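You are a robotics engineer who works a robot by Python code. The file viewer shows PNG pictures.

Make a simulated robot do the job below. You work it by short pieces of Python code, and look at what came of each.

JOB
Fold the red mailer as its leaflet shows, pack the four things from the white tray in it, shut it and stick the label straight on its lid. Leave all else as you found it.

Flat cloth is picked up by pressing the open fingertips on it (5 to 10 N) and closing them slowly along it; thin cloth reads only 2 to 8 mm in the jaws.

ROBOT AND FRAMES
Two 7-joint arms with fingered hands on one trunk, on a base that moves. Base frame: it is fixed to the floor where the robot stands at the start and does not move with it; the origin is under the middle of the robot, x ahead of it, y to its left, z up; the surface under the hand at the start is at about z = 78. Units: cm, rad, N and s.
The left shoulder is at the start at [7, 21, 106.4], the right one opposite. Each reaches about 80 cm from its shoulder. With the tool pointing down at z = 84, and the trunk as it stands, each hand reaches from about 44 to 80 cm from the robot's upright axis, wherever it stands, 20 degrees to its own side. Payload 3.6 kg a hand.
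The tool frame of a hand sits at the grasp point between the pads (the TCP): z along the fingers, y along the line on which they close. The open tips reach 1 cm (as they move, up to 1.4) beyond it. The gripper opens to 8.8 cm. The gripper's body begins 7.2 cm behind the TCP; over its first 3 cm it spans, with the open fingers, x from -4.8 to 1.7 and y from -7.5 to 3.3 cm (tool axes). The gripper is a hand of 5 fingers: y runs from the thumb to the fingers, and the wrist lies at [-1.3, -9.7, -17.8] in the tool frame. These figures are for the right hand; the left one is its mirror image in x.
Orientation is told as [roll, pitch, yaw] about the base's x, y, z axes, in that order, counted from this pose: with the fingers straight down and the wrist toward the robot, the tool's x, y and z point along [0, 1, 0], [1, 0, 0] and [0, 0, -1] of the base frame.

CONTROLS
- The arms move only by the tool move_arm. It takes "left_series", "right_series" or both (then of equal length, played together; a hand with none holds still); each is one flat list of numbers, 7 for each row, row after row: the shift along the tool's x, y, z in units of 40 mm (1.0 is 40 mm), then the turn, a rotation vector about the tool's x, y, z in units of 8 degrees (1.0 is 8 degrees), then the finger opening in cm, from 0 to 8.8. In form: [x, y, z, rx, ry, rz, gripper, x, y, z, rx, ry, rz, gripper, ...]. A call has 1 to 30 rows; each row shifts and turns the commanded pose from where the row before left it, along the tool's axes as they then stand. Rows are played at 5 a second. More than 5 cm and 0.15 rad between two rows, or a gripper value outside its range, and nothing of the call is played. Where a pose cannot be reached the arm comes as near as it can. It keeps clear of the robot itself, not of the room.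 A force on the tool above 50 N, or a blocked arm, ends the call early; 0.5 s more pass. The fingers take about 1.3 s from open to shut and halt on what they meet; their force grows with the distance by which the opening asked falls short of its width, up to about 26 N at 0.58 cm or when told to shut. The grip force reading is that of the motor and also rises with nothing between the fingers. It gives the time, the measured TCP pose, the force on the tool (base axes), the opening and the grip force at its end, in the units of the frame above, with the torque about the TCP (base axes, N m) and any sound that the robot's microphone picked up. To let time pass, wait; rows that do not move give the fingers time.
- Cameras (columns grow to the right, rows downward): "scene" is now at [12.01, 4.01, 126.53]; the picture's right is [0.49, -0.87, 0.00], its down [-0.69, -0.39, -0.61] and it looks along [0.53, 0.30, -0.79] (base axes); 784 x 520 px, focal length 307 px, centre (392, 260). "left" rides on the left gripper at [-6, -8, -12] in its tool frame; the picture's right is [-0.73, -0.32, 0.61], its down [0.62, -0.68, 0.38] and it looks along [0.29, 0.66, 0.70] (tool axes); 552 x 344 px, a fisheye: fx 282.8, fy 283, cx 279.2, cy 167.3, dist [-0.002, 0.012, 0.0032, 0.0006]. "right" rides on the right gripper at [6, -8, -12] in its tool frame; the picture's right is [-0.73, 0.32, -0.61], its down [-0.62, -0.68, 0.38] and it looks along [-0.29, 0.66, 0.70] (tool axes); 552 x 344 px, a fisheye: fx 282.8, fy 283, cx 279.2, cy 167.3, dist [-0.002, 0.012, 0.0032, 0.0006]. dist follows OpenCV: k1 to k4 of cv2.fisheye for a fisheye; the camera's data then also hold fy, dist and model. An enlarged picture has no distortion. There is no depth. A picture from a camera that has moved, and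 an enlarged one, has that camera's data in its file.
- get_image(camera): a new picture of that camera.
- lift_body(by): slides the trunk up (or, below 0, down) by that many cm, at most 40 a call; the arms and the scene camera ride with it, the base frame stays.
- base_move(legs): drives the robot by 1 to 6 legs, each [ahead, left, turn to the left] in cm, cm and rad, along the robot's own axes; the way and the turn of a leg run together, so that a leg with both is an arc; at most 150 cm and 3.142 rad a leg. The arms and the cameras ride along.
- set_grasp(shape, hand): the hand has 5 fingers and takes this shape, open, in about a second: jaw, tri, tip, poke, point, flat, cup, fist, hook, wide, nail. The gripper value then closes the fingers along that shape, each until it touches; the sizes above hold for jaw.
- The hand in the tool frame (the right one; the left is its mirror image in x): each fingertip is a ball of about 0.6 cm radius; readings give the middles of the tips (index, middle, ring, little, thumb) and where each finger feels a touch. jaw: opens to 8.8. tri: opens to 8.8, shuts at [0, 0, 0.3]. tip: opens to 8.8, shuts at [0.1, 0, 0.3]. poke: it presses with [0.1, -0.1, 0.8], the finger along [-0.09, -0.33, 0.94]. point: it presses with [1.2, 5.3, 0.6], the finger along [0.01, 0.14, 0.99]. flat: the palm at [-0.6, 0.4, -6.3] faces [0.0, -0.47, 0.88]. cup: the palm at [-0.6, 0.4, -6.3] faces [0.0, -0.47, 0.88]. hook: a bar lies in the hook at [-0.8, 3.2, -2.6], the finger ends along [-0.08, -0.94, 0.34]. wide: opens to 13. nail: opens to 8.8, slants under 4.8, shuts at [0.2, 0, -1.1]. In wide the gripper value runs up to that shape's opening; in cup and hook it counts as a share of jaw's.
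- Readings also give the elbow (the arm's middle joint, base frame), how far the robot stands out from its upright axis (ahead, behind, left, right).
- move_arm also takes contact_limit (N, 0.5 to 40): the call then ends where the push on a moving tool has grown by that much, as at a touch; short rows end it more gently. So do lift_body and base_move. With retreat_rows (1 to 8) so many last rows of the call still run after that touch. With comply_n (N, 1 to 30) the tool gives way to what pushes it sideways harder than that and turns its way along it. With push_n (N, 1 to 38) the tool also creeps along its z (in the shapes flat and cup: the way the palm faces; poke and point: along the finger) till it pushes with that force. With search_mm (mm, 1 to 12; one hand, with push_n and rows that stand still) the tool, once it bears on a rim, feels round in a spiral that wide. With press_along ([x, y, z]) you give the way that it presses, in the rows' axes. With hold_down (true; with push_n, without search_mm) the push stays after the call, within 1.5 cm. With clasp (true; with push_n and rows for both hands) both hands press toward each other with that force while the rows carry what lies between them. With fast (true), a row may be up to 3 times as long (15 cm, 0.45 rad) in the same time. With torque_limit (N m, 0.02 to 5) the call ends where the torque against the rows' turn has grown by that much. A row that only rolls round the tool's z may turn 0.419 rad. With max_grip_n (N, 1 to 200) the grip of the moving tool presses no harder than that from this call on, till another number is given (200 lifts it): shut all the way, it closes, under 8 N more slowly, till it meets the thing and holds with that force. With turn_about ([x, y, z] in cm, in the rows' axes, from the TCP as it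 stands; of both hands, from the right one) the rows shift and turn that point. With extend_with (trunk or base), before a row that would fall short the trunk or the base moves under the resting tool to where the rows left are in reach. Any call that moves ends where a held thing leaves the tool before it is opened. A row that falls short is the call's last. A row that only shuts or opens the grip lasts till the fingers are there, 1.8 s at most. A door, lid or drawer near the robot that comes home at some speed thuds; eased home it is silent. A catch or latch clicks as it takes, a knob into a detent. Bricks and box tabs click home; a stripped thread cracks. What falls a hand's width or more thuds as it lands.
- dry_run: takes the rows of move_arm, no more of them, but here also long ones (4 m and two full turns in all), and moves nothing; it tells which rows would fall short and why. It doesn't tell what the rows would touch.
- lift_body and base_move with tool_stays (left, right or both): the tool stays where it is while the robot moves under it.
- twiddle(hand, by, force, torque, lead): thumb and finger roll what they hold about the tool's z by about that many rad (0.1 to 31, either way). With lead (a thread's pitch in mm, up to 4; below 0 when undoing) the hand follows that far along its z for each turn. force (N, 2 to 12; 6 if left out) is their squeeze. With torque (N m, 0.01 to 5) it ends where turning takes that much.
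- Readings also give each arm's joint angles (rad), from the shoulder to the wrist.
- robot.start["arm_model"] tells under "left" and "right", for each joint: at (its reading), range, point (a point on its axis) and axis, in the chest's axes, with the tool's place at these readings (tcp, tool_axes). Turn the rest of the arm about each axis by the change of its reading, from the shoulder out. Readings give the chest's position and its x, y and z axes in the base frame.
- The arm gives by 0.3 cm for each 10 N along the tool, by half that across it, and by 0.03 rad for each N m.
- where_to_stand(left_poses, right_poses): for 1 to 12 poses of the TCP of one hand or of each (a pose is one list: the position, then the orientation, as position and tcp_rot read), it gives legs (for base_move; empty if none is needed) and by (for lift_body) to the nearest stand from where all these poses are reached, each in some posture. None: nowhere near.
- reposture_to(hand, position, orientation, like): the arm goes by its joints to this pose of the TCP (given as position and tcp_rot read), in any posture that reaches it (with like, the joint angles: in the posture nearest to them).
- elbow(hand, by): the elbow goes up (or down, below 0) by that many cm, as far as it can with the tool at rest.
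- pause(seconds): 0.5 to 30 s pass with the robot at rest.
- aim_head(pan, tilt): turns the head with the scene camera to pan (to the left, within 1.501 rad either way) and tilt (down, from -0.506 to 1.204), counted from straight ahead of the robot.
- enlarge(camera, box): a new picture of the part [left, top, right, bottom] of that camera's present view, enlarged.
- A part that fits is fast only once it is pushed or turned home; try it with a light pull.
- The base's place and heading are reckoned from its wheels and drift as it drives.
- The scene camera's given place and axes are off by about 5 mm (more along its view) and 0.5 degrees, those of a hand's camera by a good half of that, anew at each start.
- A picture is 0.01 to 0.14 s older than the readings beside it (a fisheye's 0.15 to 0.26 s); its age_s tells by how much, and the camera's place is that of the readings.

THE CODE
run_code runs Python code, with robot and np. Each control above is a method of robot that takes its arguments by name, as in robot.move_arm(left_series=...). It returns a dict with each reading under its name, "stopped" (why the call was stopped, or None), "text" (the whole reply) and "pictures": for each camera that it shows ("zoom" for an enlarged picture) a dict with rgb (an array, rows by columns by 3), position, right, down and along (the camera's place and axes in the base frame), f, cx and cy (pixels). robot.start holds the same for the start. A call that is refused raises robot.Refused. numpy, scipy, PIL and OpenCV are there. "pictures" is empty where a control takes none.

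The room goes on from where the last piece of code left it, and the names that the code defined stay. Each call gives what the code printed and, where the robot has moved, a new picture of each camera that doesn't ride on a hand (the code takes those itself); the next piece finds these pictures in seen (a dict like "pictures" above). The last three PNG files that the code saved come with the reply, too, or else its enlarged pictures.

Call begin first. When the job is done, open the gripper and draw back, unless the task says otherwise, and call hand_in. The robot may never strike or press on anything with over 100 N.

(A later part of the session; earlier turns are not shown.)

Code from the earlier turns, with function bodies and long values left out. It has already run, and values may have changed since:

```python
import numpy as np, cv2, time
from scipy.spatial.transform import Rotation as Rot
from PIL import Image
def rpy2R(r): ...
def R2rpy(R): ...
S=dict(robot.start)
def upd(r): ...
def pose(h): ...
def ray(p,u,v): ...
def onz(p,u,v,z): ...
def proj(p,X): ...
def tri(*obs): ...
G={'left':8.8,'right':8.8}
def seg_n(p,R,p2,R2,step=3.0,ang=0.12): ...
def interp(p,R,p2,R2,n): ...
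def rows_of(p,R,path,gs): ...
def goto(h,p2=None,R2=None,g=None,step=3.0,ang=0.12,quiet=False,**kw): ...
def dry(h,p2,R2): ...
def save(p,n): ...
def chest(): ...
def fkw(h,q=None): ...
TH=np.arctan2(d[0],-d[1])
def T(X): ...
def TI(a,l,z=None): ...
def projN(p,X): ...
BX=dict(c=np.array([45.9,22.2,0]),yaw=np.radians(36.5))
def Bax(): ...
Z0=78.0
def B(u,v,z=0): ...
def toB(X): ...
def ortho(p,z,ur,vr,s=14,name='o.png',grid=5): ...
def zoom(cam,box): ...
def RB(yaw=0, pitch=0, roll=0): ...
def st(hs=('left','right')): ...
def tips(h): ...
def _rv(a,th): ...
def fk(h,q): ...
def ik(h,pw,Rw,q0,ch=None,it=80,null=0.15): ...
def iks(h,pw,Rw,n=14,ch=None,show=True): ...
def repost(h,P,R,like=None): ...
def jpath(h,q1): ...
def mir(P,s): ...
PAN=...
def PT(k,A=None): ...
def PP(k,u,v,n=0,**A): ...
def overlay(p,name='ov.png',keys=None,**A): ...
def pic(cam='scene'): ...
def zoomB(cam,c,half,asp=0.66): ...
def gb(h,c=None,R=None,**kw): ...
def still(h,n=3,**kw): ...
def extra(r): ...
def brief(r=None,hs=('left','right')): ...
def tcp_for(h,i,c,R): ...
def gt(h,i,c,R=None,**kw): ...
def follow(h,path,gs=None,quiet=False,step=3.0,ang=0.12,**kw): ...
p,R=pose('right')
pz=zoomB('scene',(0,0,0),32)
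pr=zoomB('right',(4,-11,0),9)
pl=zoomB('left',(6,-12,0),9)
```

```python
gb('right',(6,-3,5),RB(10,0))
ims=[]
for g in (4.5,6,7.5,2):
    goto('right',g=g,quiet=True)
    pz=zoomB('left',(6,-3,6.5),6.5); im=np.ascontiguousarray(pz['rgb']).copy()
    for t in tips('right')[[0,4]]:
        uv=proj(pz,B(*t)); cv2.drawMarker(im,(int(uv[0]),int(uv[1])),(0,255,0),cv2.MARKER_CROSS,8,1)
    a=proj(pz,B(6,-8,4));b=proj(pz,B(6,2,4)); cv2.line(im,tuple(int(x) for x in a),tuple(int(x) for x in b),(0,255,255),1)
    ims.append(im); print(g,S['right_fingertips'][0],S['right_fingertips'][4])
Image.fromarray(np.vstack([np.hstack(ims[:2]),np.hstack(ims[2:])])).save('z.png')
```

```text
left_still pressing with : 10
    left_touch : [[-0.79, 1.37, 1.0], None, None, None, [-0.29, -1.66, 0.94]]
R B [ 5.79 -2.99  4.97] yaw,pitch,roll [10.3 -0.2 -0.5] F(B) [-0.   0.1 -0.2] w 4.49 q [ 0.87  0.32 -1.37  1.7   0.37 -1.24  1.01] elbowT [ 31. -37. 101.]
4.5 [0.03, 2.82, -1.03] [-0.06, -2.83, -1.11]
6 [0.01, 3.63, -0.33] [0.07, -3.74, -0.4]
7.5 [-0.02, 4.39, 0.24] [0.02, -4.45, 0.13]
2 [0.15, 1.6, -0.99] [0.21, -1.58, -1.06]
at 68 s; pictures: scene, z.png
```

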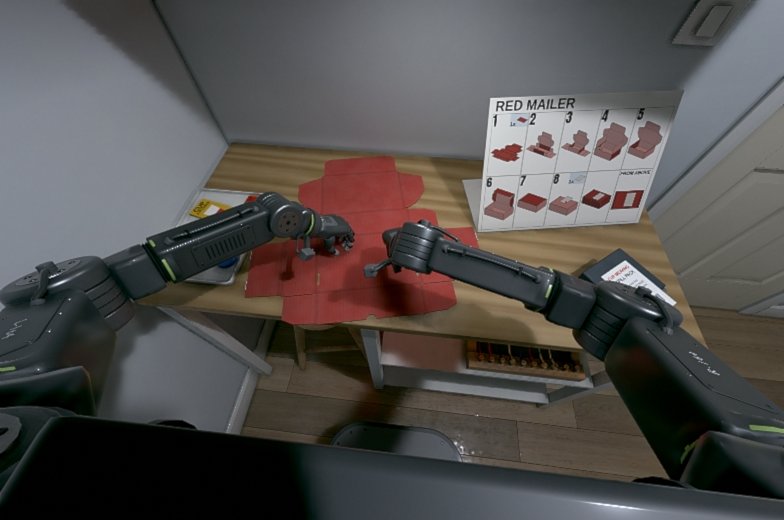

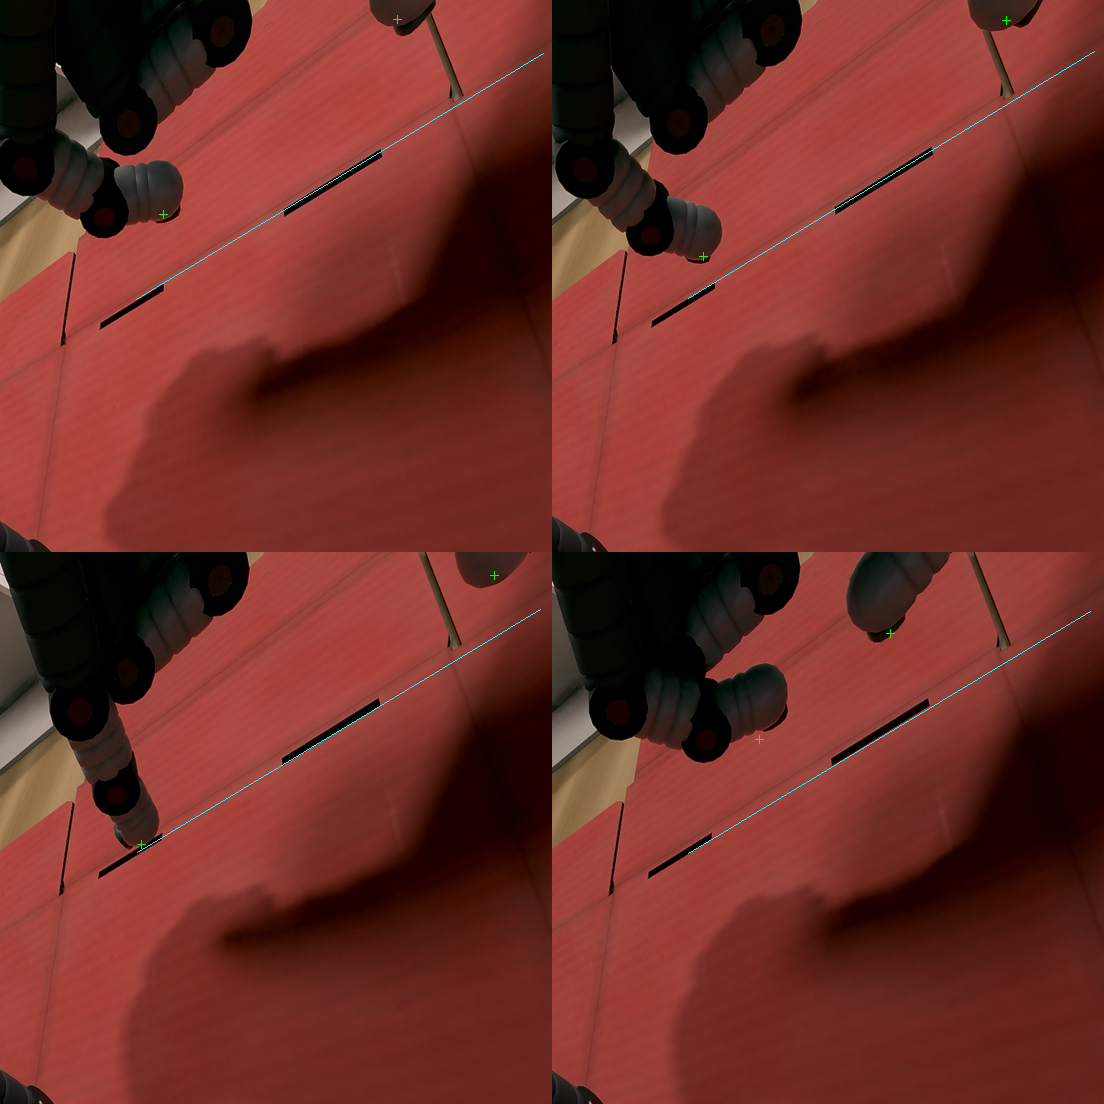

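```python
def rest(t=0.5): return upd(robot.pause(seconds=t))
gb('left',(-8,2,10),RB(-50,0),quiet=True)
CAL=[]
def grab(cam):
    rest(); p=pic(cam); CAL.append((cam,p))
gb('left',(-22,0,16),RB(-40,-15),quiet=True)
for c,R in (((10,-8,7),RB(10,-5)),((14,0,8),RB(45,0)),((16,-4,6),RB(80,-10)),((8,0,10),RB(60,-25,-25)),((12,-4,12),RB(25,-30,10)),((4,-4,8),RB(95,-5,-20))):
    gb('right',c,R,g=8,quiet=True); grab('right')
gb('right',(22,-10,18),RB(40,-20),quiet=True)
for c,R in (((-8,-4,7),RB(-15,-10)),((-12,2,8),RB(-50,0)),((-14,-2,6),RB(-85,-10)),((-6,2,10),RB(-60,-25,25)),((-10,-2,12),RB(-30,-30,-10)),((-4,-2,8),RB(-100,-5,20))):
    gb('left',c,R,g=8,quiet=True); grab('left'); print(T(S['left_elbow']))
gb('left',(-22,-2,20),RB(-40,-20),quiet=True); rest()
for c in ((-14,-3,0),(14,-3,0),(0,24,0)): CAL.append(('scene',zoomB('scene',c,21)))
Image.fromarray(np.vstack([np.hstack([cv2.resize(CAL[3*j+i][1]['rgb'],(368,230)) for i in range(3)]) for j in range(5)])).save('z.png')
```

```text
[ 16.75  35.09 104.07]
[ 20.    37.29 110.58]
[ 18.17  37.81 109.6 ]
[ 13.95  33.82 100.83]
[  7.79  36.69 103.31]
[ 23.1   35.57 111.45]
at 106 s; pictures: scene, z.png
```

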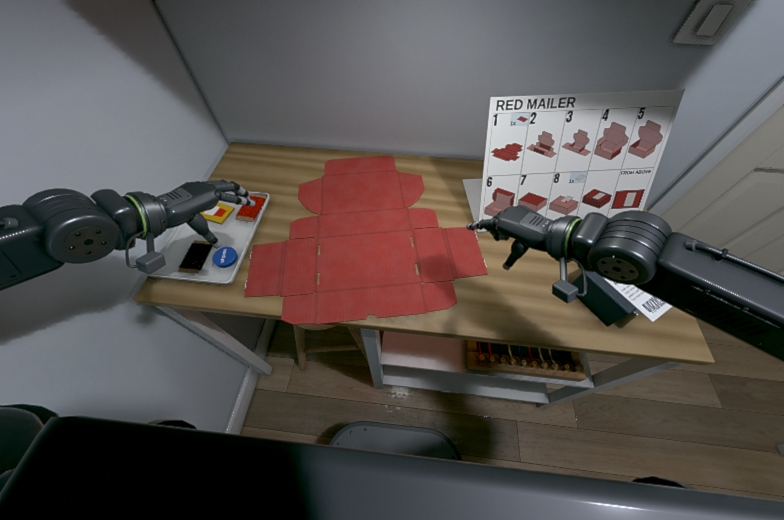

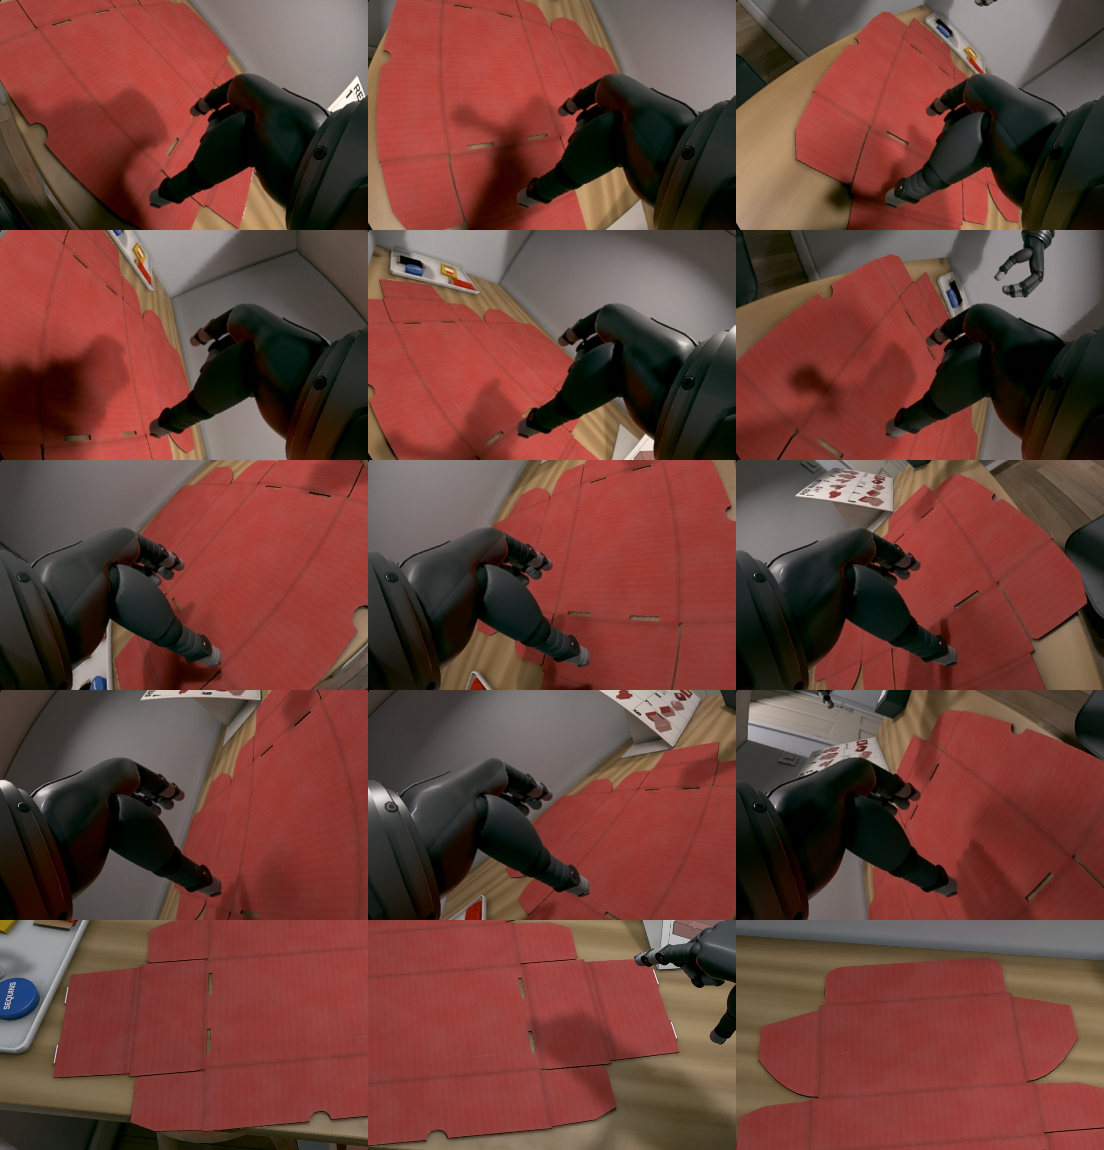

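```python
from scipy.spatial import cKDTree
from scipy.optimize import least_squares
def redmask(rgb):
    f=cv2.GaussianBlur(rgb.astype(np.float32),(0,0),0.7); return (f[...,0]-1.75*f[...,1]>0)&(f[...,0]>55)&(f[...,1]<f[...,2]*1.35+8)
def contour_pts(p):
    m=redmask(p['rgb']).astype(np.uint8)
    cs,_=cv2.findContours(m,cv2.RETR_LIST,cv2.CHAIN_APPROX_NONE); out=[]
    for c in cs:
        c=c[:,0].astype(float)
        if len(c)<25: continue
        from scipy.ndimage import gaussian_filter1d as gf
        s=gf(c,1.2,axis=0,mode='wrap'); t=np.roll(s,-1,0)-np.roll(s,1,0); t/=np.linalg.norm(t,axis=1,keepdims=True)+1e-9
        n=np.stack([-t[:,1],t[:,0]],1); s=s+0.5*n+0.5
        Hh,Ww=m.shape; ok=(s[:,0]>4)&(s[:,1]>4)&(s[:,0]<Ww-4)&(s[:,1]<Hh-4); out.append(s[ok])
    return np.vstack(out)
def camdirs(p,uv):
    if p.get('dist') is not None:
        K=np.array([[p['f'],0,p['cx']],[0,p['fy'],p['cy']],[0,0,1.]]); xy=cv2.fisheye.undistortPoints(uv.reshape(-1,1,2),K,np.array(p['dist'],float))[:,0]
    else: xy=(uv-[p['cx'],p['cy']])/p['f']
    return np.c_[xy,np.ones(len(xy))]
def camR(p): return np.stack([p['right'],p['down'],p['along']],1)
def backp(p,D,x,z=0.15):
    R=camR(p); o=p['position']+R@x[:3]; d=D@(R@Rot.from_rotvec(x[3:]).as_matrix()).T
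    t=(Z0+z-o[2])/np.minimum(d[:,2],-1e-3); X=o+d*t[:,None]; return ((X-BX['c'])@Bax())[:,:2],t*np.linalg.norm(d,axis=1),d
DAT=[]
for cam,p in CAL:
    uv=contour_pts(p); D=camdirs(p,uv); X,dist,d=backp(p,D,np.zeros(6))
    ok=(dist<(100 if cam=='scene' else 38))&(np.abs(X[:,0])<28.6)&(X[:,1]<38)&(X[:,1]>-16.5)&~((np.abs(X[:,0])>20)&(X[:,1]>8.5))
    DAT.append((cam,p,D[ok]))
IX={'scene':0,'left':6,'right':12}
x=np.zeros(18)
for thr in (1.3,1.0,0.7,0.5,0.35,0.25,0.25,0.2,0.2):
    M=[(p,D) for cam,p,D in DAT if cam=='scene']
    def model(x): return np.vstack([backp(p,D,x[:6])[0] for p,D in M])
    Xm=model(x); tr=cKDTree(Xm)
    _,nn=tr.query(Xm,k=12); C=Xm[nn]-Xm[nn].mean(1,keepdims=True); w,V=np.linalg.eigh(np.einsum('nki,nkj->nij',C,C)); Nm=V[:,:,0]
    cor=[]
    for cam,p,D in DAT:
        if cam=='scene': continue
        X=backp(p,D,x[IX[cam]:IX[cam]+6])[0]; dd,j=tr.query(X); ok=dd<thr; cor.append((cam,p,D[ok][::2],j[ok][::2]))
    def res(x):
        Xm=model(x); r=[np.sum((backp(p,D,x[IX[c]:IX[c]+6])[0]-Xm[j])*Nm[j],1) for c,p,D,j in cor]
        return np.r_[np.concatenate(r),x/np.array([.5,.5,.8,.009,.009,.009]+[.3,.3,.3,.005,.005,.005]*2)*0.25]
    sol=least_squares(res,x,loss='soft_l1',f_scale=0.08); x=sol.x
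    print(thr,len(sol.fun),np.round(np.sqrt(np.mean(sol.fun**2)),3))
for c in IX: print(c,x[IX[c]:IX[c]+3],np.degrees(x[IX[c]+3:IX[c]+6]))
im=np.zeros((56*16,60*16,3),np.uint8)
for cam,p,D in DAT:
    X=backp(p,D,x[IX[cam]:IX[cam]+6])[0]; ij=np.round(np.c_[(X[:,0]+30)*16,(39-X[:,1])*16]).astype(int); ok=(ij>=0).all(1)&(ij[:,0]<960)&(ij[:,1]<896)
    im[ij[ok,1],ij[ok,0],IX[cam]//6]=255
Image.fromarray(im).save('z.png')
```

```text
1.3 2880 0.394
1.0 2827 0.271
0.7 2697 0.151
0.5 2616 0.107
0.35 2556 0.087
0.25 2499 0.076
0.25 2499 0.075
0.2 2452 0.069
0.2 2450 0.069
scene [-0.1   0.01  0.36] [ 0.5   0.03 -0.08]
left [0.46 0.34 0.51] [ 0.23 -0.02  0.49]
right [-0.16 -0.08  0.  ] [ 0.12  0.01 -0.21]
at 106 s; pictures: z.png
```

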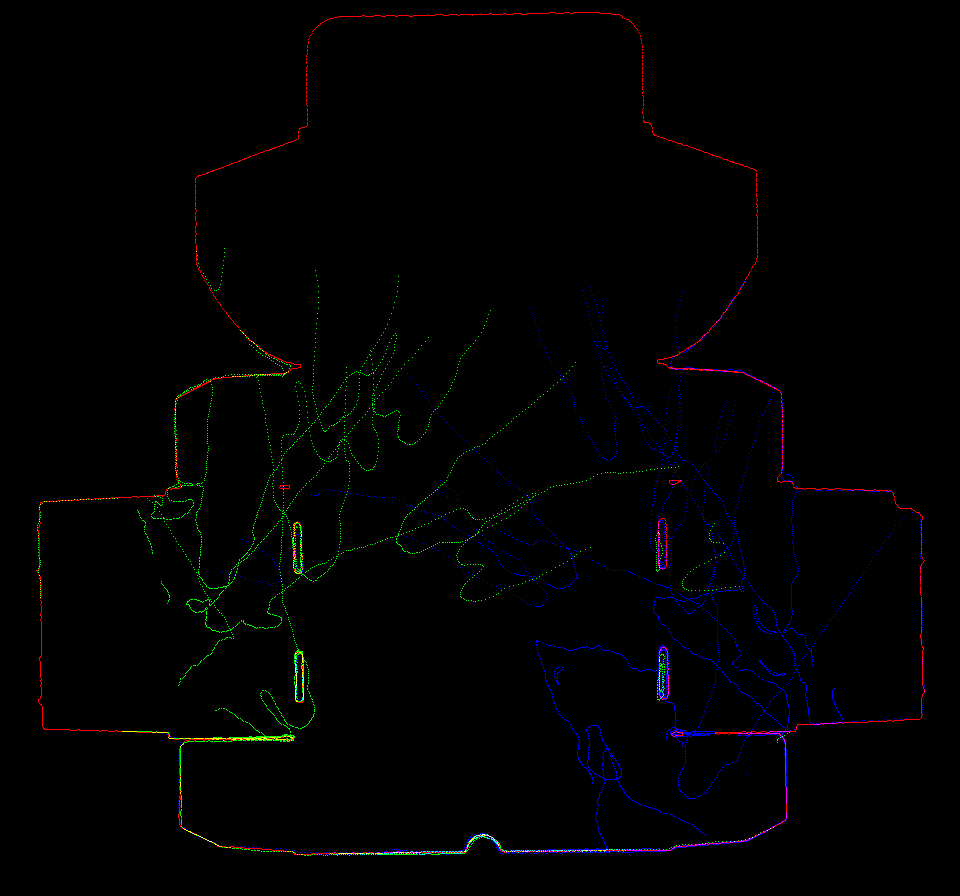

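```python
XC=x.copy()
def fixcam(p,cam,Rc=None):
    p=dict(p); Rc=camR(p) if Rc is None else Rc; xx=XC[IX[cam]:IX[cam]+6]
    Q=Rc@Rot.from_rotvec(xx[3:]).as_matrix()@Rc.T
    p['position']=p['position']+Rc@xx[:3]
    for k in('right','down','along'): p[k]=Q@p[k]
    return p
def rawpic(cam): return robot.get_image(camera=cam)['pictures'][cam]
def pic(cam='scene'): return fixcam(rawpic(cam),cam)
def zoom(cam,box):
    Rc=None if cam=='scene' else camR(rawpic(cam))
    return fixcam(robot.enlarge(camera=cam,box=[int(b) for b in box])['pictures']['zoom'],cam,Rc)
Xm=model(XC)
slots=[Xm[(np.abs(Xm[:,0]-su*11.4)<0.8)&(np.abs(Xm[:,1]-0.8-sv*4)<2.2)] for su in(-1,1) for sv in(-1,1)]
cen=np.array([(s.min(0)+s.max(0))/2 for s in slots]); print(cen)
c0=cen.mean(0); dd=cen[2:].mean(0)-cen[:2].mean(0); dyaw=np.arctan2(dd[1],dd[0]); print(c0,np.degrees(dyaw),np.linalg.norm(dd))
BX['c']=B(c0[0],c0[1],0)-[0,0,Z0]; BX['yaw']+=dyaw
pz=zoomB('scene',(0,7,0),36); overlay(pz); ortho(pz,0.15,(-30,30),(-18,39),s=20);
```

```text
[[-11.31  -3.31]
 [-11.41   4.81]
 [ 11.46  -3.06]
 [ 11.38   5.06]]
[0.03 0.88] 0.6325502982502447 22.78072873414115
at 106 s; pictures: ov.png, o.png
```

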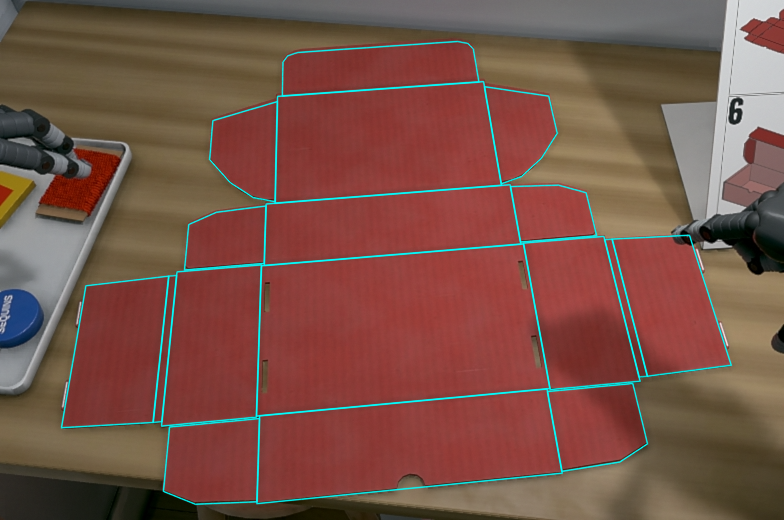

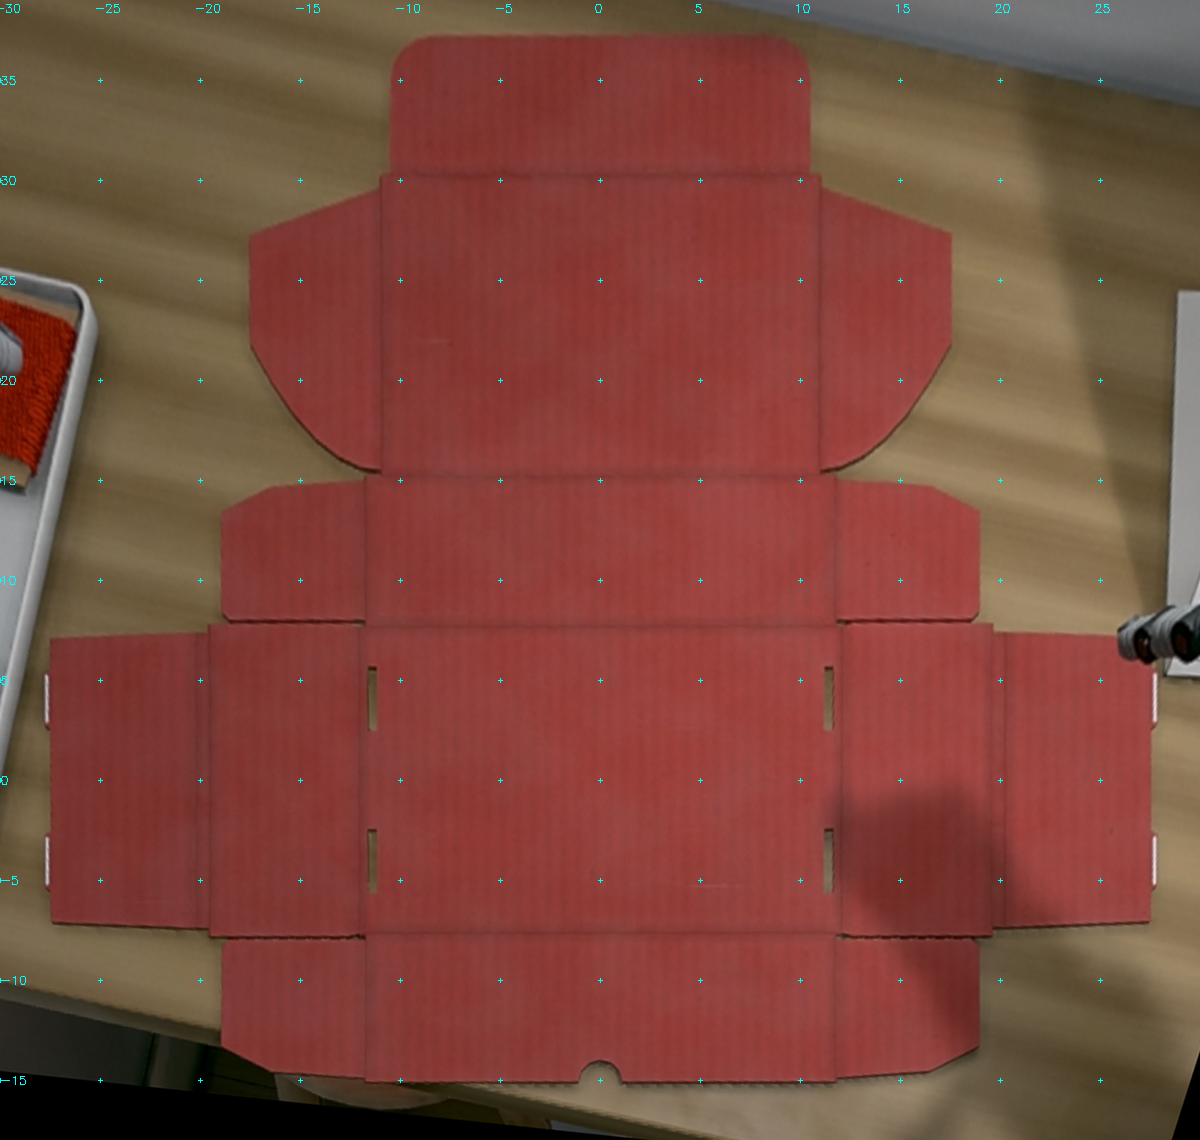

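```python
def shiftpoly(k,f): 
    par,pt,ax,P=PAN[k]; PAN[k]=(par,f(pt),ax,[f(q) for q in P])
def fv(q):
    u,v=q; return (u,float(np.interp(v,[-15.15,-7.65,0,7.65,15.05,29.95,36.75],[-15.1,-7.7,0,7.7,15.3,30.3,37.2])))
for k in PAN:
    if k!='base': shiftpoly(k,fv)
PAN['base']=(None,None,None,[(-12,-7.7),(12,-7.7),(12,7.7),(-12,7.7)])
def hold(h,c,R,n=15,g=1.5,zpre=2.2):
    gb(h,(c[0],c[1],zpre),R,g=g,quiet=True)
    r=gb(h,(c[0],c[1],0.6),step=0.2,contact_limit=3,quiet=True)
    r=still(h,6,push_n=n,hold_down=True); brief(r,(h,))
gb('left',(-1,3,8),RB(-70,0),g=1.5,quiet=True)
hold('left',(-1,3),RB(-70,0),16)
goto('right',g=4.5,quiet=True)
Rr=RB(5,-3)
gt('right',4,(8,-16.1,5),Rr,quiet=True); gt('right',4,(8,-16.1,1.3),Rr,quiet=True)
r=gt('right',4,(8,-16.1,0.3),Rr,step=0.15,contact_limit=2.5)
r=still('right',4,push_n=4); brief(r,('right',))
def touchB(h):
    p,R=pose(h); return [None if t is None else toB(p+R@np.array(t)) for t in S.get(h+'_touch',[None]*5)]
def upd(r):
    for h in('left','right'): S[h+'_touch']=[None]*5
    for k,v in r.items():
        if k not in('pictures','text'): S[k]=v
    return r
for i in range(7):
    r=upd(robot.move_arm(right_series=list(pose('right')[1].T@Bax()@np.array([0,0.2,0])/4)+[0,0,0,G['right']],push_n=4))
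    print(tips('right')[4],touchB('right')[4],np.array(S['right_ft_force'])@Bax(),toB(pose('right')[0]))
save(zoomB('right',(8,-14.5,0),4),'z.png')
```

```text
STOP: stopped in row 7 (left hand): the force on the tool changed by as much as was asked; the commanded pose now lies on the row's line, as far along as th
L B [-0.96  3.08  1.42] yaw,pitch,roll [-70.2   0.2  -0.1] F(B) [0.1 1.1 0.4] w 1.34 q [ 1.06  0.7  -1.53  1.42  1.46 -0.62 -0.39] elbowT [ 29.  29. 108.]
    left_mean force : [-1.2, 0.8, 14.42]
    left_still pressing with : 16
    left_touch : [[-0.89, 1.41, 1.02], [0.61, 1.11, 1.06], None, None, [-0.36, -1.71, 1.03]]
    right_mean force : [0.05, -0.14, 0.14]
L B [-0.83  3.04  1.3 ] yaw,pitch,roll [-70.2   0.2  -0. ] F(B) [-0.8  0.1 14.2] w 1.63 q [ 1.05  0.69 -1.52  1.41  1.46 -0.62 -0.4 ] elbowT [ 29.  29. 108.]
    left_still pressing with : 16
    left_touch : [None, [0.57, 1.17, 1.07], None, None, [-0.37, -1.85, 0.93]]
    right_touch : [[0.3, 2.74, -0.33], None, None, None, None]
   STOP: stopped in row 8 (right hand): the force on the tool changed by as much as was asked; the commanded pose now lies on the row's line, as far along as t
R B [  7.64 -13.14  -0.27] yaw,pitch,roll [ 4.9 -3.  -0.2] F(B) [ 0.2 -0.   0.8] w 4.46 q [ 0.51  0.44 -1.3   1.94 -0.   -1.29  1.09] elbowT [ 22. -41.  95.]
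    left_mean force : [-1.48, 1.55, 15.5]
    left_still pressing with : 16
    left_touch : [[-0.8, 1.36, 1.07], None, None, None, [-0.25, -1.79, 1.03]]
    right_mean force : [-0.28, -0.01, 4.27]
    right_touch : [[0.29, 2.57, -0.41], None, None, None, [-0.29, -2.43, -0.37]]
R B [  7.66 -13.11  -0.28] yaw,pitch,roll [ 5.  -3.2 -0.2] F(B) [-1.   0.   5.5] w 4.38 q [ 0.51  0.44 -1.3   1.93 -0.   -1.28  1.09] elbowT [ 22. -41.  95.]
[  7.92 -15.9    0.76] None [ 0.61 -1.84  2.7 ] [  7.64 -12.94  -0.14]
[  8.01 -15.88   0.68] None [-0.63 -1.66  3.1 ] [  7.73 -12.92  -0.23]
[  7.99 -15.68   0.73] [  8.25 -15.27   0.09] [ 0.11 -1.84  4.5 ] [  7.72 -12.73  -0.19]
[  7.96 -15.44   0.65] [  8.05 -15.06   0.26] [-0.07 -2.58  5.5 ] [  7.72 -12.44  -0.21]
[  7.96 -15.39   0.65] [  8.   -15.14   0.14] [ 1.25 -6.97  3.5 ] [  7.72 -12.39  -0.23]
[  7.92 -15.25   0.74] [  8.11 -14.81   0.16] [ 0.13 -7.12  4.9 ] [  7.74 -12.25  -0.14]
[  7.96 -15.13   0.59] [  8.1  -14.67   0.04] [  0.85 -10.3    5.2 ] [  7.78 -12.13  -0.3 ]
at 128 s; pictures: scene, z.png
```

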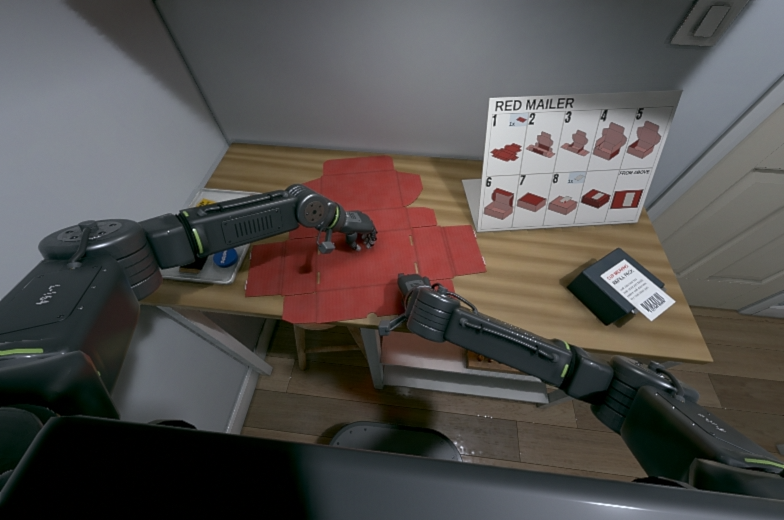

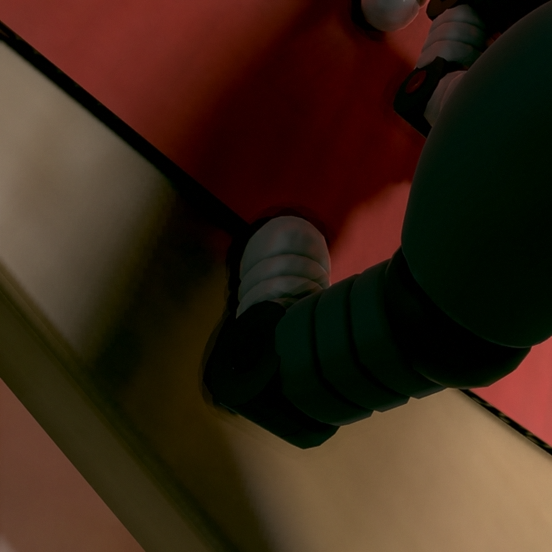

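```python
p,R=pose('right')
for z in (0.2,0.4,0.7,1.1,1.6):
    dv=7.4-np.sqrt(7.4**2-z**2)+0.05
    r=goto('right',p+Bax()@np.array([0,dv,z]),R,step=0.15,quiet=True)
    print(tips('right')[4],touchB('right'),np.array(S['right_ft_force'])@Bax(),np.array(S['left_ft_force'])@Bax())
rest()
save(zoomB('right',(8,-14.5,1),5),'z.png'); overlay(zoomB('scene',(0,0,0),32));
```

```text
[  8.04 -14.9    0.85] [None, None, None, None, array([  8.31, -14.53,   0.29])] [ 0.31 -6.38  0.  ] [ 1.37  1.47 16.1 ]
[  7.99 -14.76   1.1 ] [None, None, None, None, array([  8.23, -14.43,   0.43])] [ 0.01 -3.14 -0.9 ] [ 1.32  0.75 16.2 ]
[  8.04 -14.91   1.48] [None, None, None, None, None] [ 0.04  0.22 -0.5 ] [-0.91  1.44 15.3 ]
[  8.04 -14.96   1.76] [None, None, None, None, None] [ 0.22 -0.04 -0.3 ] [-1.79  1.61 15.8 ]
[  8.16 -14.84   2.51] [None, None, None, None, None] [ 0.14 -0.48  0.2 ] [-1.27  1.47 14.5 ]
at 134 s; pictures: scene, z.png, ov.png
```

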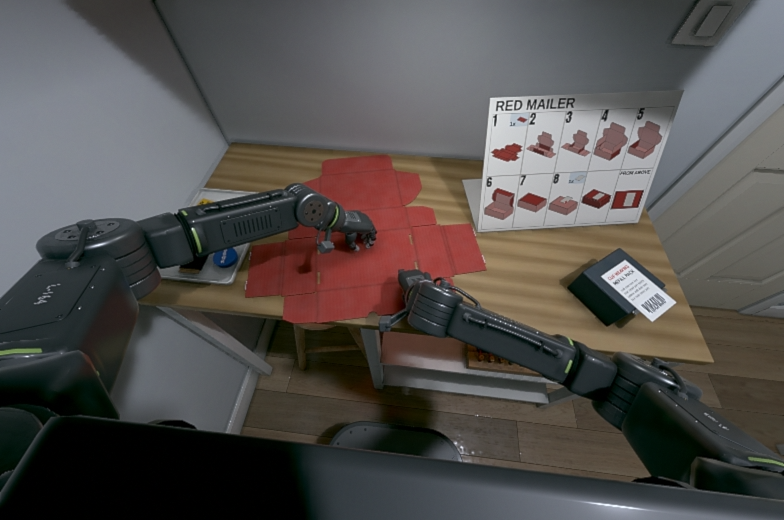

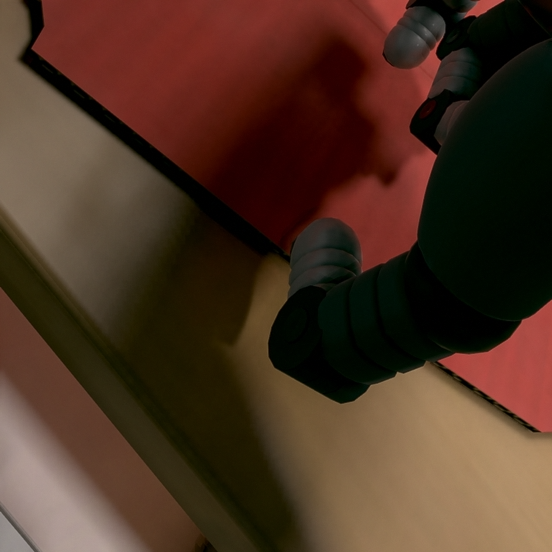

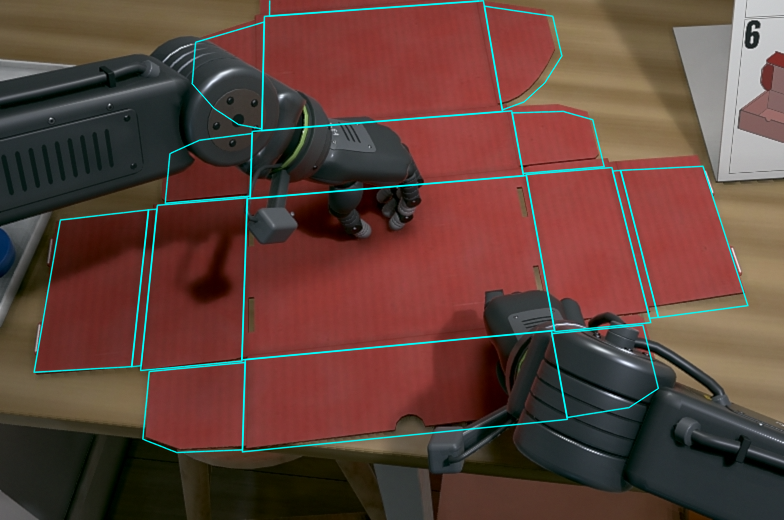

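```python
gb('left',(-8,2,10),RB(-60,0),quiet=True); gb('left',(-22,0,18),RB(-40,-15),quiet=True)
gb('right',(8,-14,8),quiet=True)
gb('right',(0,-8,22),RB(85,0,-40))
ims=[]; HS={}
for sh,g in (('jaw',8.8),('jaw',0),('flat',None),('point',None),('poke',None),('tip',0),('wide',13),('hook',None),('tip',5)):
    r=upd(robot.set_grasp(shape=sh,hand='right'))
    if g is not None: goto('right',g=g,quiet=True)
    rest(); p,R=pose('right'); pz=zoomB('scene',toB(p+R@np.array([0,0,-4.5])),13,asp=0.8)
    im=np.ascontiguousarray(pz['rgb']).copy()
    for t in tips('right'):
        uv=proj(pz,B(*t)); cv2.drawMarker(im,(int(uv[0]),int(uv[1])),(0,255,0),cv2.MARKER_CROSS,8,1)
    cv2.putText(im,sh+str(g),(10,30),0,1,(255,255,0),2); ims.append(cv2.resize(im,(450,360))); HS[sh,g]=S['right_fingertips']; print(sh,g,S['right_width'],S['right_fingertips'])
Image.fromarray(np.vstack([np.hstack(ims[3*j:3*j+3]) for j in range(3)])).save('z.png')
print((p-pz['position'])@R)
```

```text
R B [-0.14 -7.99 21.84] yaw,pitch,roll [ 84.6   0.1 -40. ] F(B) [ 0.4 -0.2 -0.2] w 4.48 q [ 1.75  0.35 -1.95  2.13  0.58 -0.73  0.41] elbowT [ 37. -39. 125.]
jaw 8.8 8.69 [[0.52, 4.68, 0.24], [-0.94, 5.04, 0.36], [-2.25, 5.05, 0.11], [-3.62, 4.51, -1.45], [-0.07, -5.0, 0.07]]
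jaw 0 0.29 [[0.49, 2.43, 0.42], [-0.91, 0.2, 0.33], [-2.27, 0.16, -0.03], [-3.5, 0.42, -0.99], [0.13, -0.21, 0.34]]
flat None 0.0 [[1.01, 8.12, -2.15], [-0.89, 8.94, -1.63], [-2.69, 8.24, -2.0], [-4.53, 6.37, -3.08], [3.37, 4.79, -3.96]]
point None 0.0 [[1.26, 5.35, 0.07], [-0.82, -0.57, -4.75], [-2.14, -0.8, -5.3], [-3.14, -0.91, -5.64], [1.47, 2.57, -2.16]]
poke None 0.0 [[0.18, 0.01, 0.22], [-0.71, -0.4, -3.82], [-2.14, -0.61, -4.6], [-3.14, -0.76, -5.14], [0.52, -0.27, -3.4]]
tip 0 0.03 [[0.6, -1.89, -0.83], [-0.8, 0.12, -4.41], [-2.13, -0.64, -5.07], [-3.01, -0.66, -5.58], [-0.29, 1.15, -0.63]]
wide 13 12.88 [[0.53, 6.98, -1.12], [-0.81, 7.07, -1.11], [-2.32, 7.2, -1.42], [-3.8, 6.49, -3.19], [0.03, -6.95, -1.25]]
hook None 3.99 [[0.73, 2.78, -1.42], [-0.87, 3.1, -0.88], [-2.41, 2.58, -1.3], [-3.9, 1.77, -2.6], [4.19, 4.03, -3.49]]
tip 5 4.78 [[0.02, 3.13, 0.28], [-0.75, -0.25, -4.04], [-2.09, -0.65, -4.69], [-3.08, -0.74, -5.18], [0.04, -3.26, 0.36]]
[ 0.82  4.77 50.92]
at 170 s; pictures: scene, z.png
```

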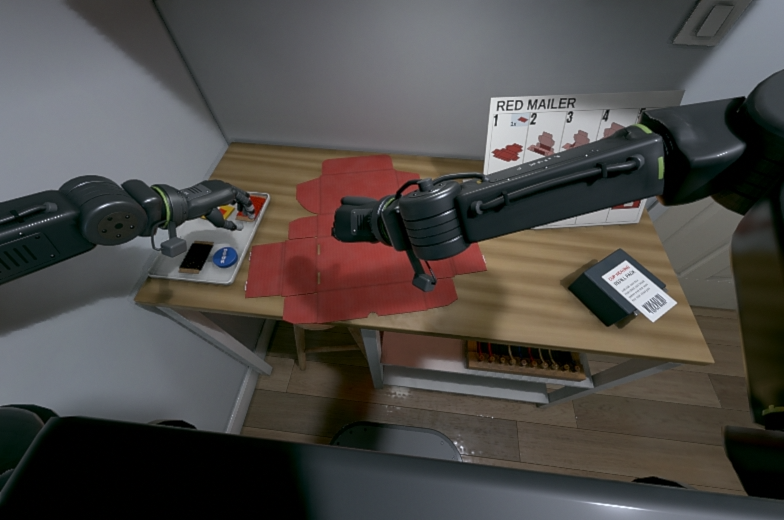

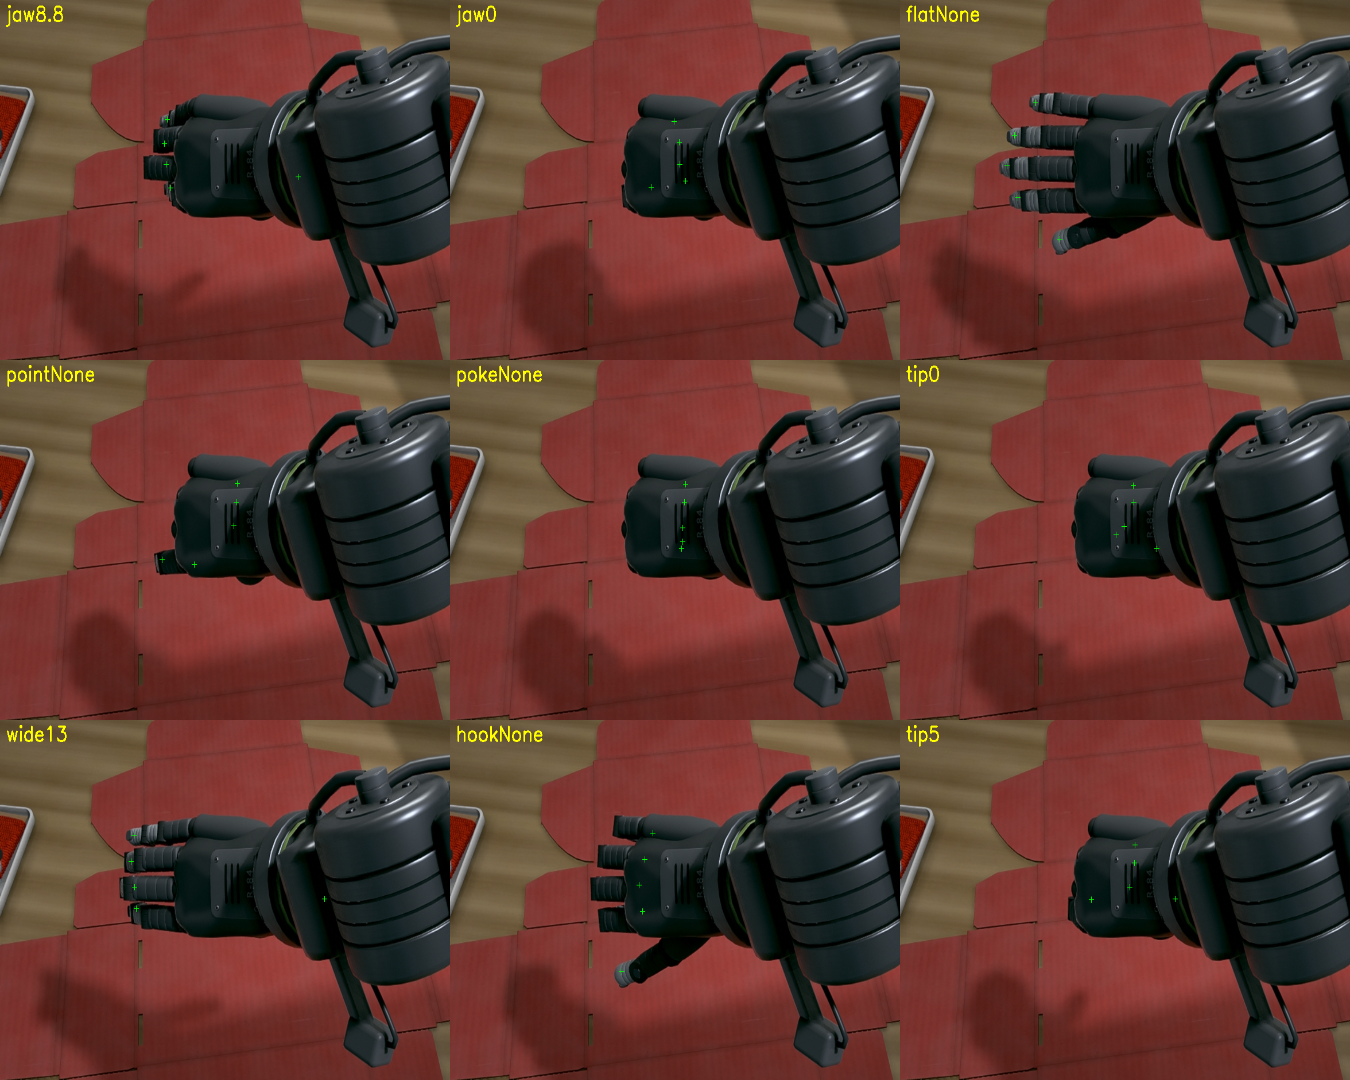

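```python
r=upd(robot.set_grasp(shape='jaw',hand='right')); G['right']=8.8
dry('right',B(2,-4,20),RB(88,0,48))
gb('right',(2,-4,20),RB(88,0,48))
ims=[]
def toolview(pz,h,x=0,yr=(-14,11),zr=(-16,3),s=20):
    p,R=pose(h); ys=np.arange(yr[1],yr[0],-1/s); zs=np.arange(zr[0],zr[1],1/s); Y,Zz=np.meshgrid(ys,zs)
    X=np.stack([np.full_like(Y,x),Y,Zz],-1).reshape(-1,3)@R.T+p; uv=projN(pz,X).reshape(Y.shape+(2,)).astype(np.float32)
    im=np.ascontiguousarray(cv2.remap(pz['rgb'],uv[...,0]-.5,uv[...,1]-.5,cv2.INTER_CUBIC)); im=np.clip(im*1.5,0,255).astype(np.uint8)
    for y in range(-14,11,2):
        cv2.putText(im,str(y),(int((yr[1]-y)*s)-6,10),0,.35,(0,255,255),1)
        for z in range(-16,3,2):
            cv2.circle(im,(int((yr[1]-y)*s),int((z-zr[0])*s)),1,(0,255,255),-1); cv2.putText(im,str(z),(0,int((z-zr[0])*s)+4),0,.35,(0,255,255),1)
    return im
for sh,g in (('jaw',8.8),('jaw',4),('jaw',0.5),('flat',None),('point',None),('poke',None),('wide',13),('nail',4.5),('tip',3)):
    if S['right_shape']!=sh: r=upd(robot.set_grasp(shape=sh,hand='right'))
    if g is not None: goto('right',g=g,quiet=True)
    rest(); p,R=pose('right'); pz=zoomB('scene',toB(p+R@np.array([0,-1,-6])),16,asp=0.75)
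    im=toolview(pz,'right',0.5); cv2.putText(im,sh+str(g),(30,40),0,0.8,(255,255,0),2); ims.append(im); HS[sh,g]=S['right_fingertips']
Image.fromarray(np.vstack([np.hstack(ims[3*j:3*j+3]) for j in range(3)])).save('z.png')
print((p-pz['position'])@R)
```

```text
right hand would fall short: row 12, 13 (row 12: joint 5, 6 at its end (1 is at the shoulder); short by 0.5 cm and 0.122 rad; no clear posture reaches the last pose from here; it does with the base 10.0 cm ahead and 0.0 to the left; it does with the tool turned by [0.419, -0.157, -0.279] rad about the base axes; with extend_with the robot looks for a place from which the rows are in reach)
right fingertips at the last pose, as now bent (base frame): [[41.2, 22.5, 98.3], [41.9, 22.9, 97.1], [42.9, 23.5, 96.3], [44.8, 24.2, 96.3], [47.3, 14.7, 98.0]]
    right hand out of reach, approached as far as the arm can : row 12 (row 12: joint 5, 6 at its end (1 is at the shoulder); short by 0.5 cm and 0.122 rad)
R B [ 1.84 -4.69 20.22] yaw,pitch,roll [87.8  0.6 34.1] F(B) [ 0.6 -0.9 -0.6] w 8.24 q [ 1.61 -0.04 -2.06  0.79  2.81 -1.4  -0.99] elbowT [ 38. -27. 120.]
[-52.59   1.49  14.16]
at 194 s; pictures: scene, z.png
```

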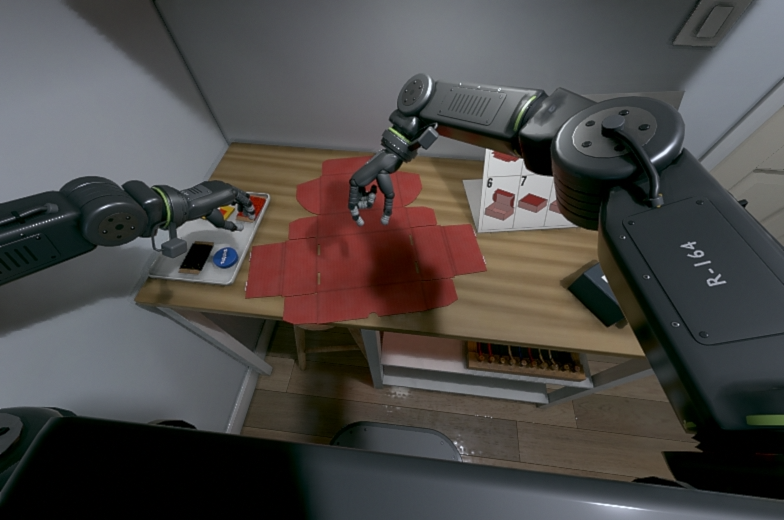

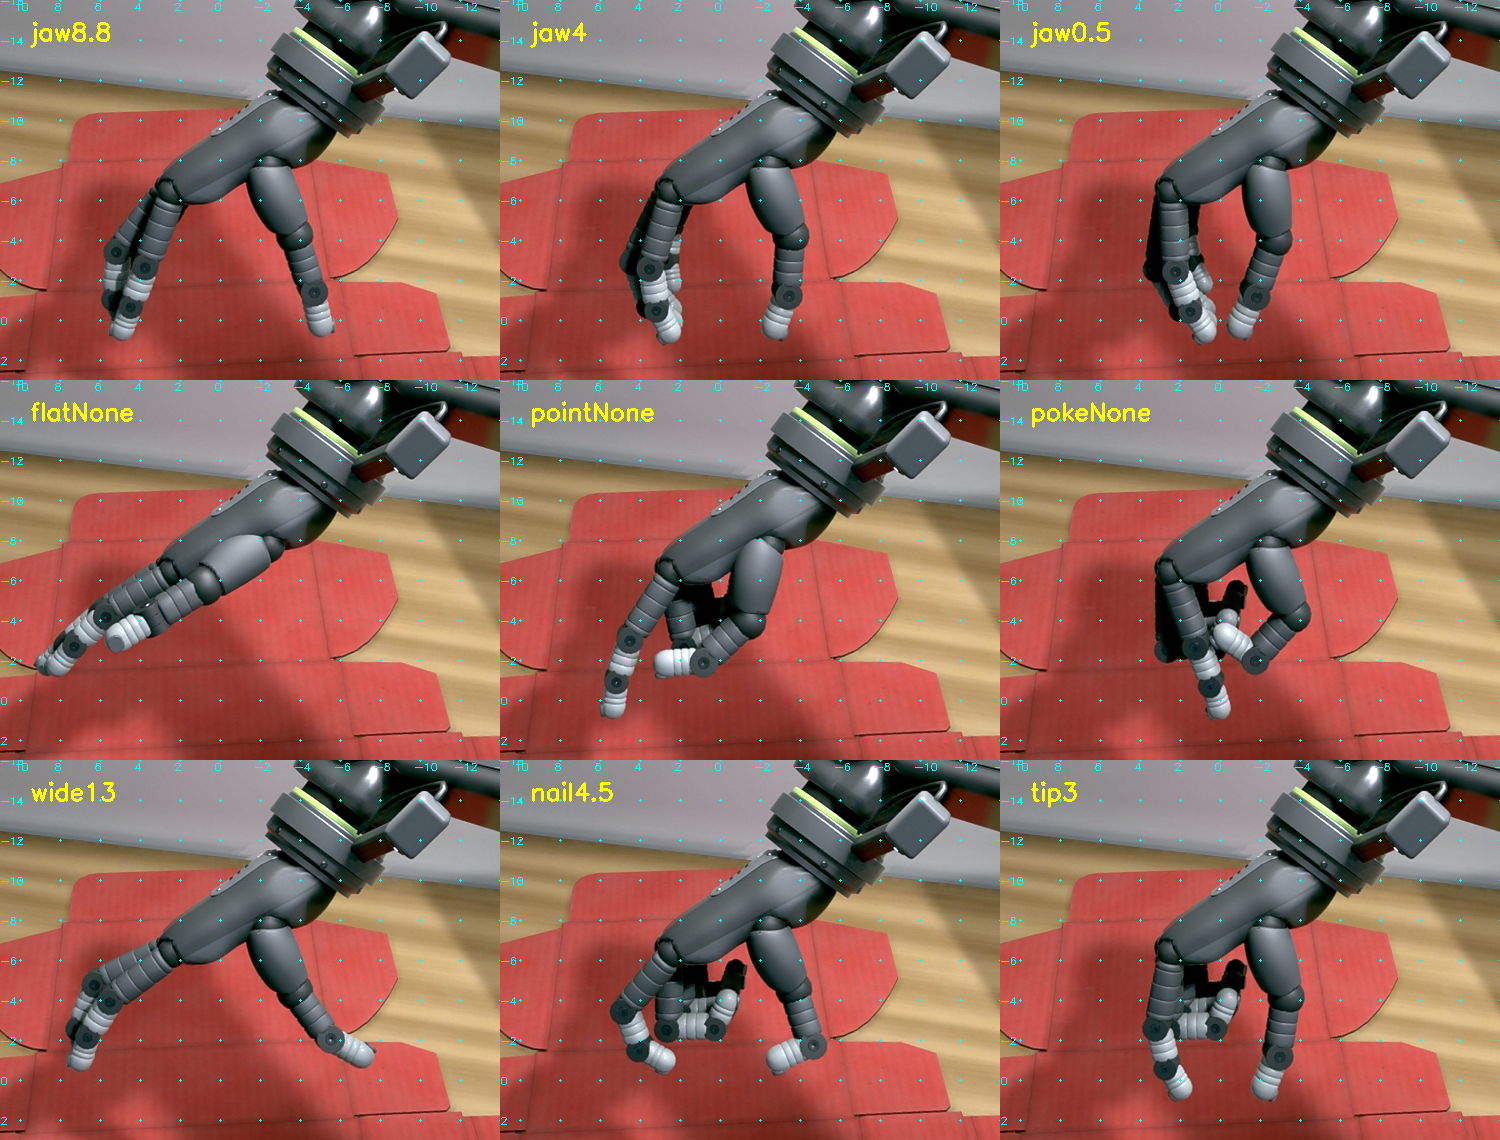

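```python
r=upd(robot.set_grasp(shape='jaw',hand='right')); G['right']=8.8
gb('right',(8,-8,22),RB(60,-10,0),quiet=True)
gb('right',(20,-16,24),RB(30,-25,0))
gb('left',(-20,-8,30),RB(-45,-30)); rest()
def orthoT(p,z,lr,ar,s=12,name='o.png',grid=5):
    old=dict(BX); BX['c']=np.zeros(3); BX['yaw']=TH
    im=ortho(p,z,(-lr[0],-lr[1]),ar,s,name,grid); BX.update(old); return im
pz=zoom('scene',[120,130,560,350]); orthoT(pz,0.1,(55,-40),(28,92),s=13);
```

```text
right hand out of reach, approached as far as the arm can : row 5 (row 5: joint 4 at its end (1 is at the shoulder); short by 1.0 cm and 0.035 rad)
R B [ 19.12 -15.19  23.5 ] yaw,pitch,roll [ 32.5 -24.2  -0.5] F(B) [-0.9  0.  -0.4] w 8.28 q [ 1.03  1.27 -1.31  2.51  0.58 -0.64  0.81] elbowT [ 18. -59. 115.]
L B [-20.03  -8.05  30.12] yaw,pitch,roll [-45.2 -29.9   0.2] F(B) [-0.4 -0.8 -0.2] w 1.5 q [ 1.05  1.95 -1.24  2.43  1.91 -0.17 -0.36] elbowT [ -1.  41. 126.]
at 202 s; pictures: scene, o.png
```

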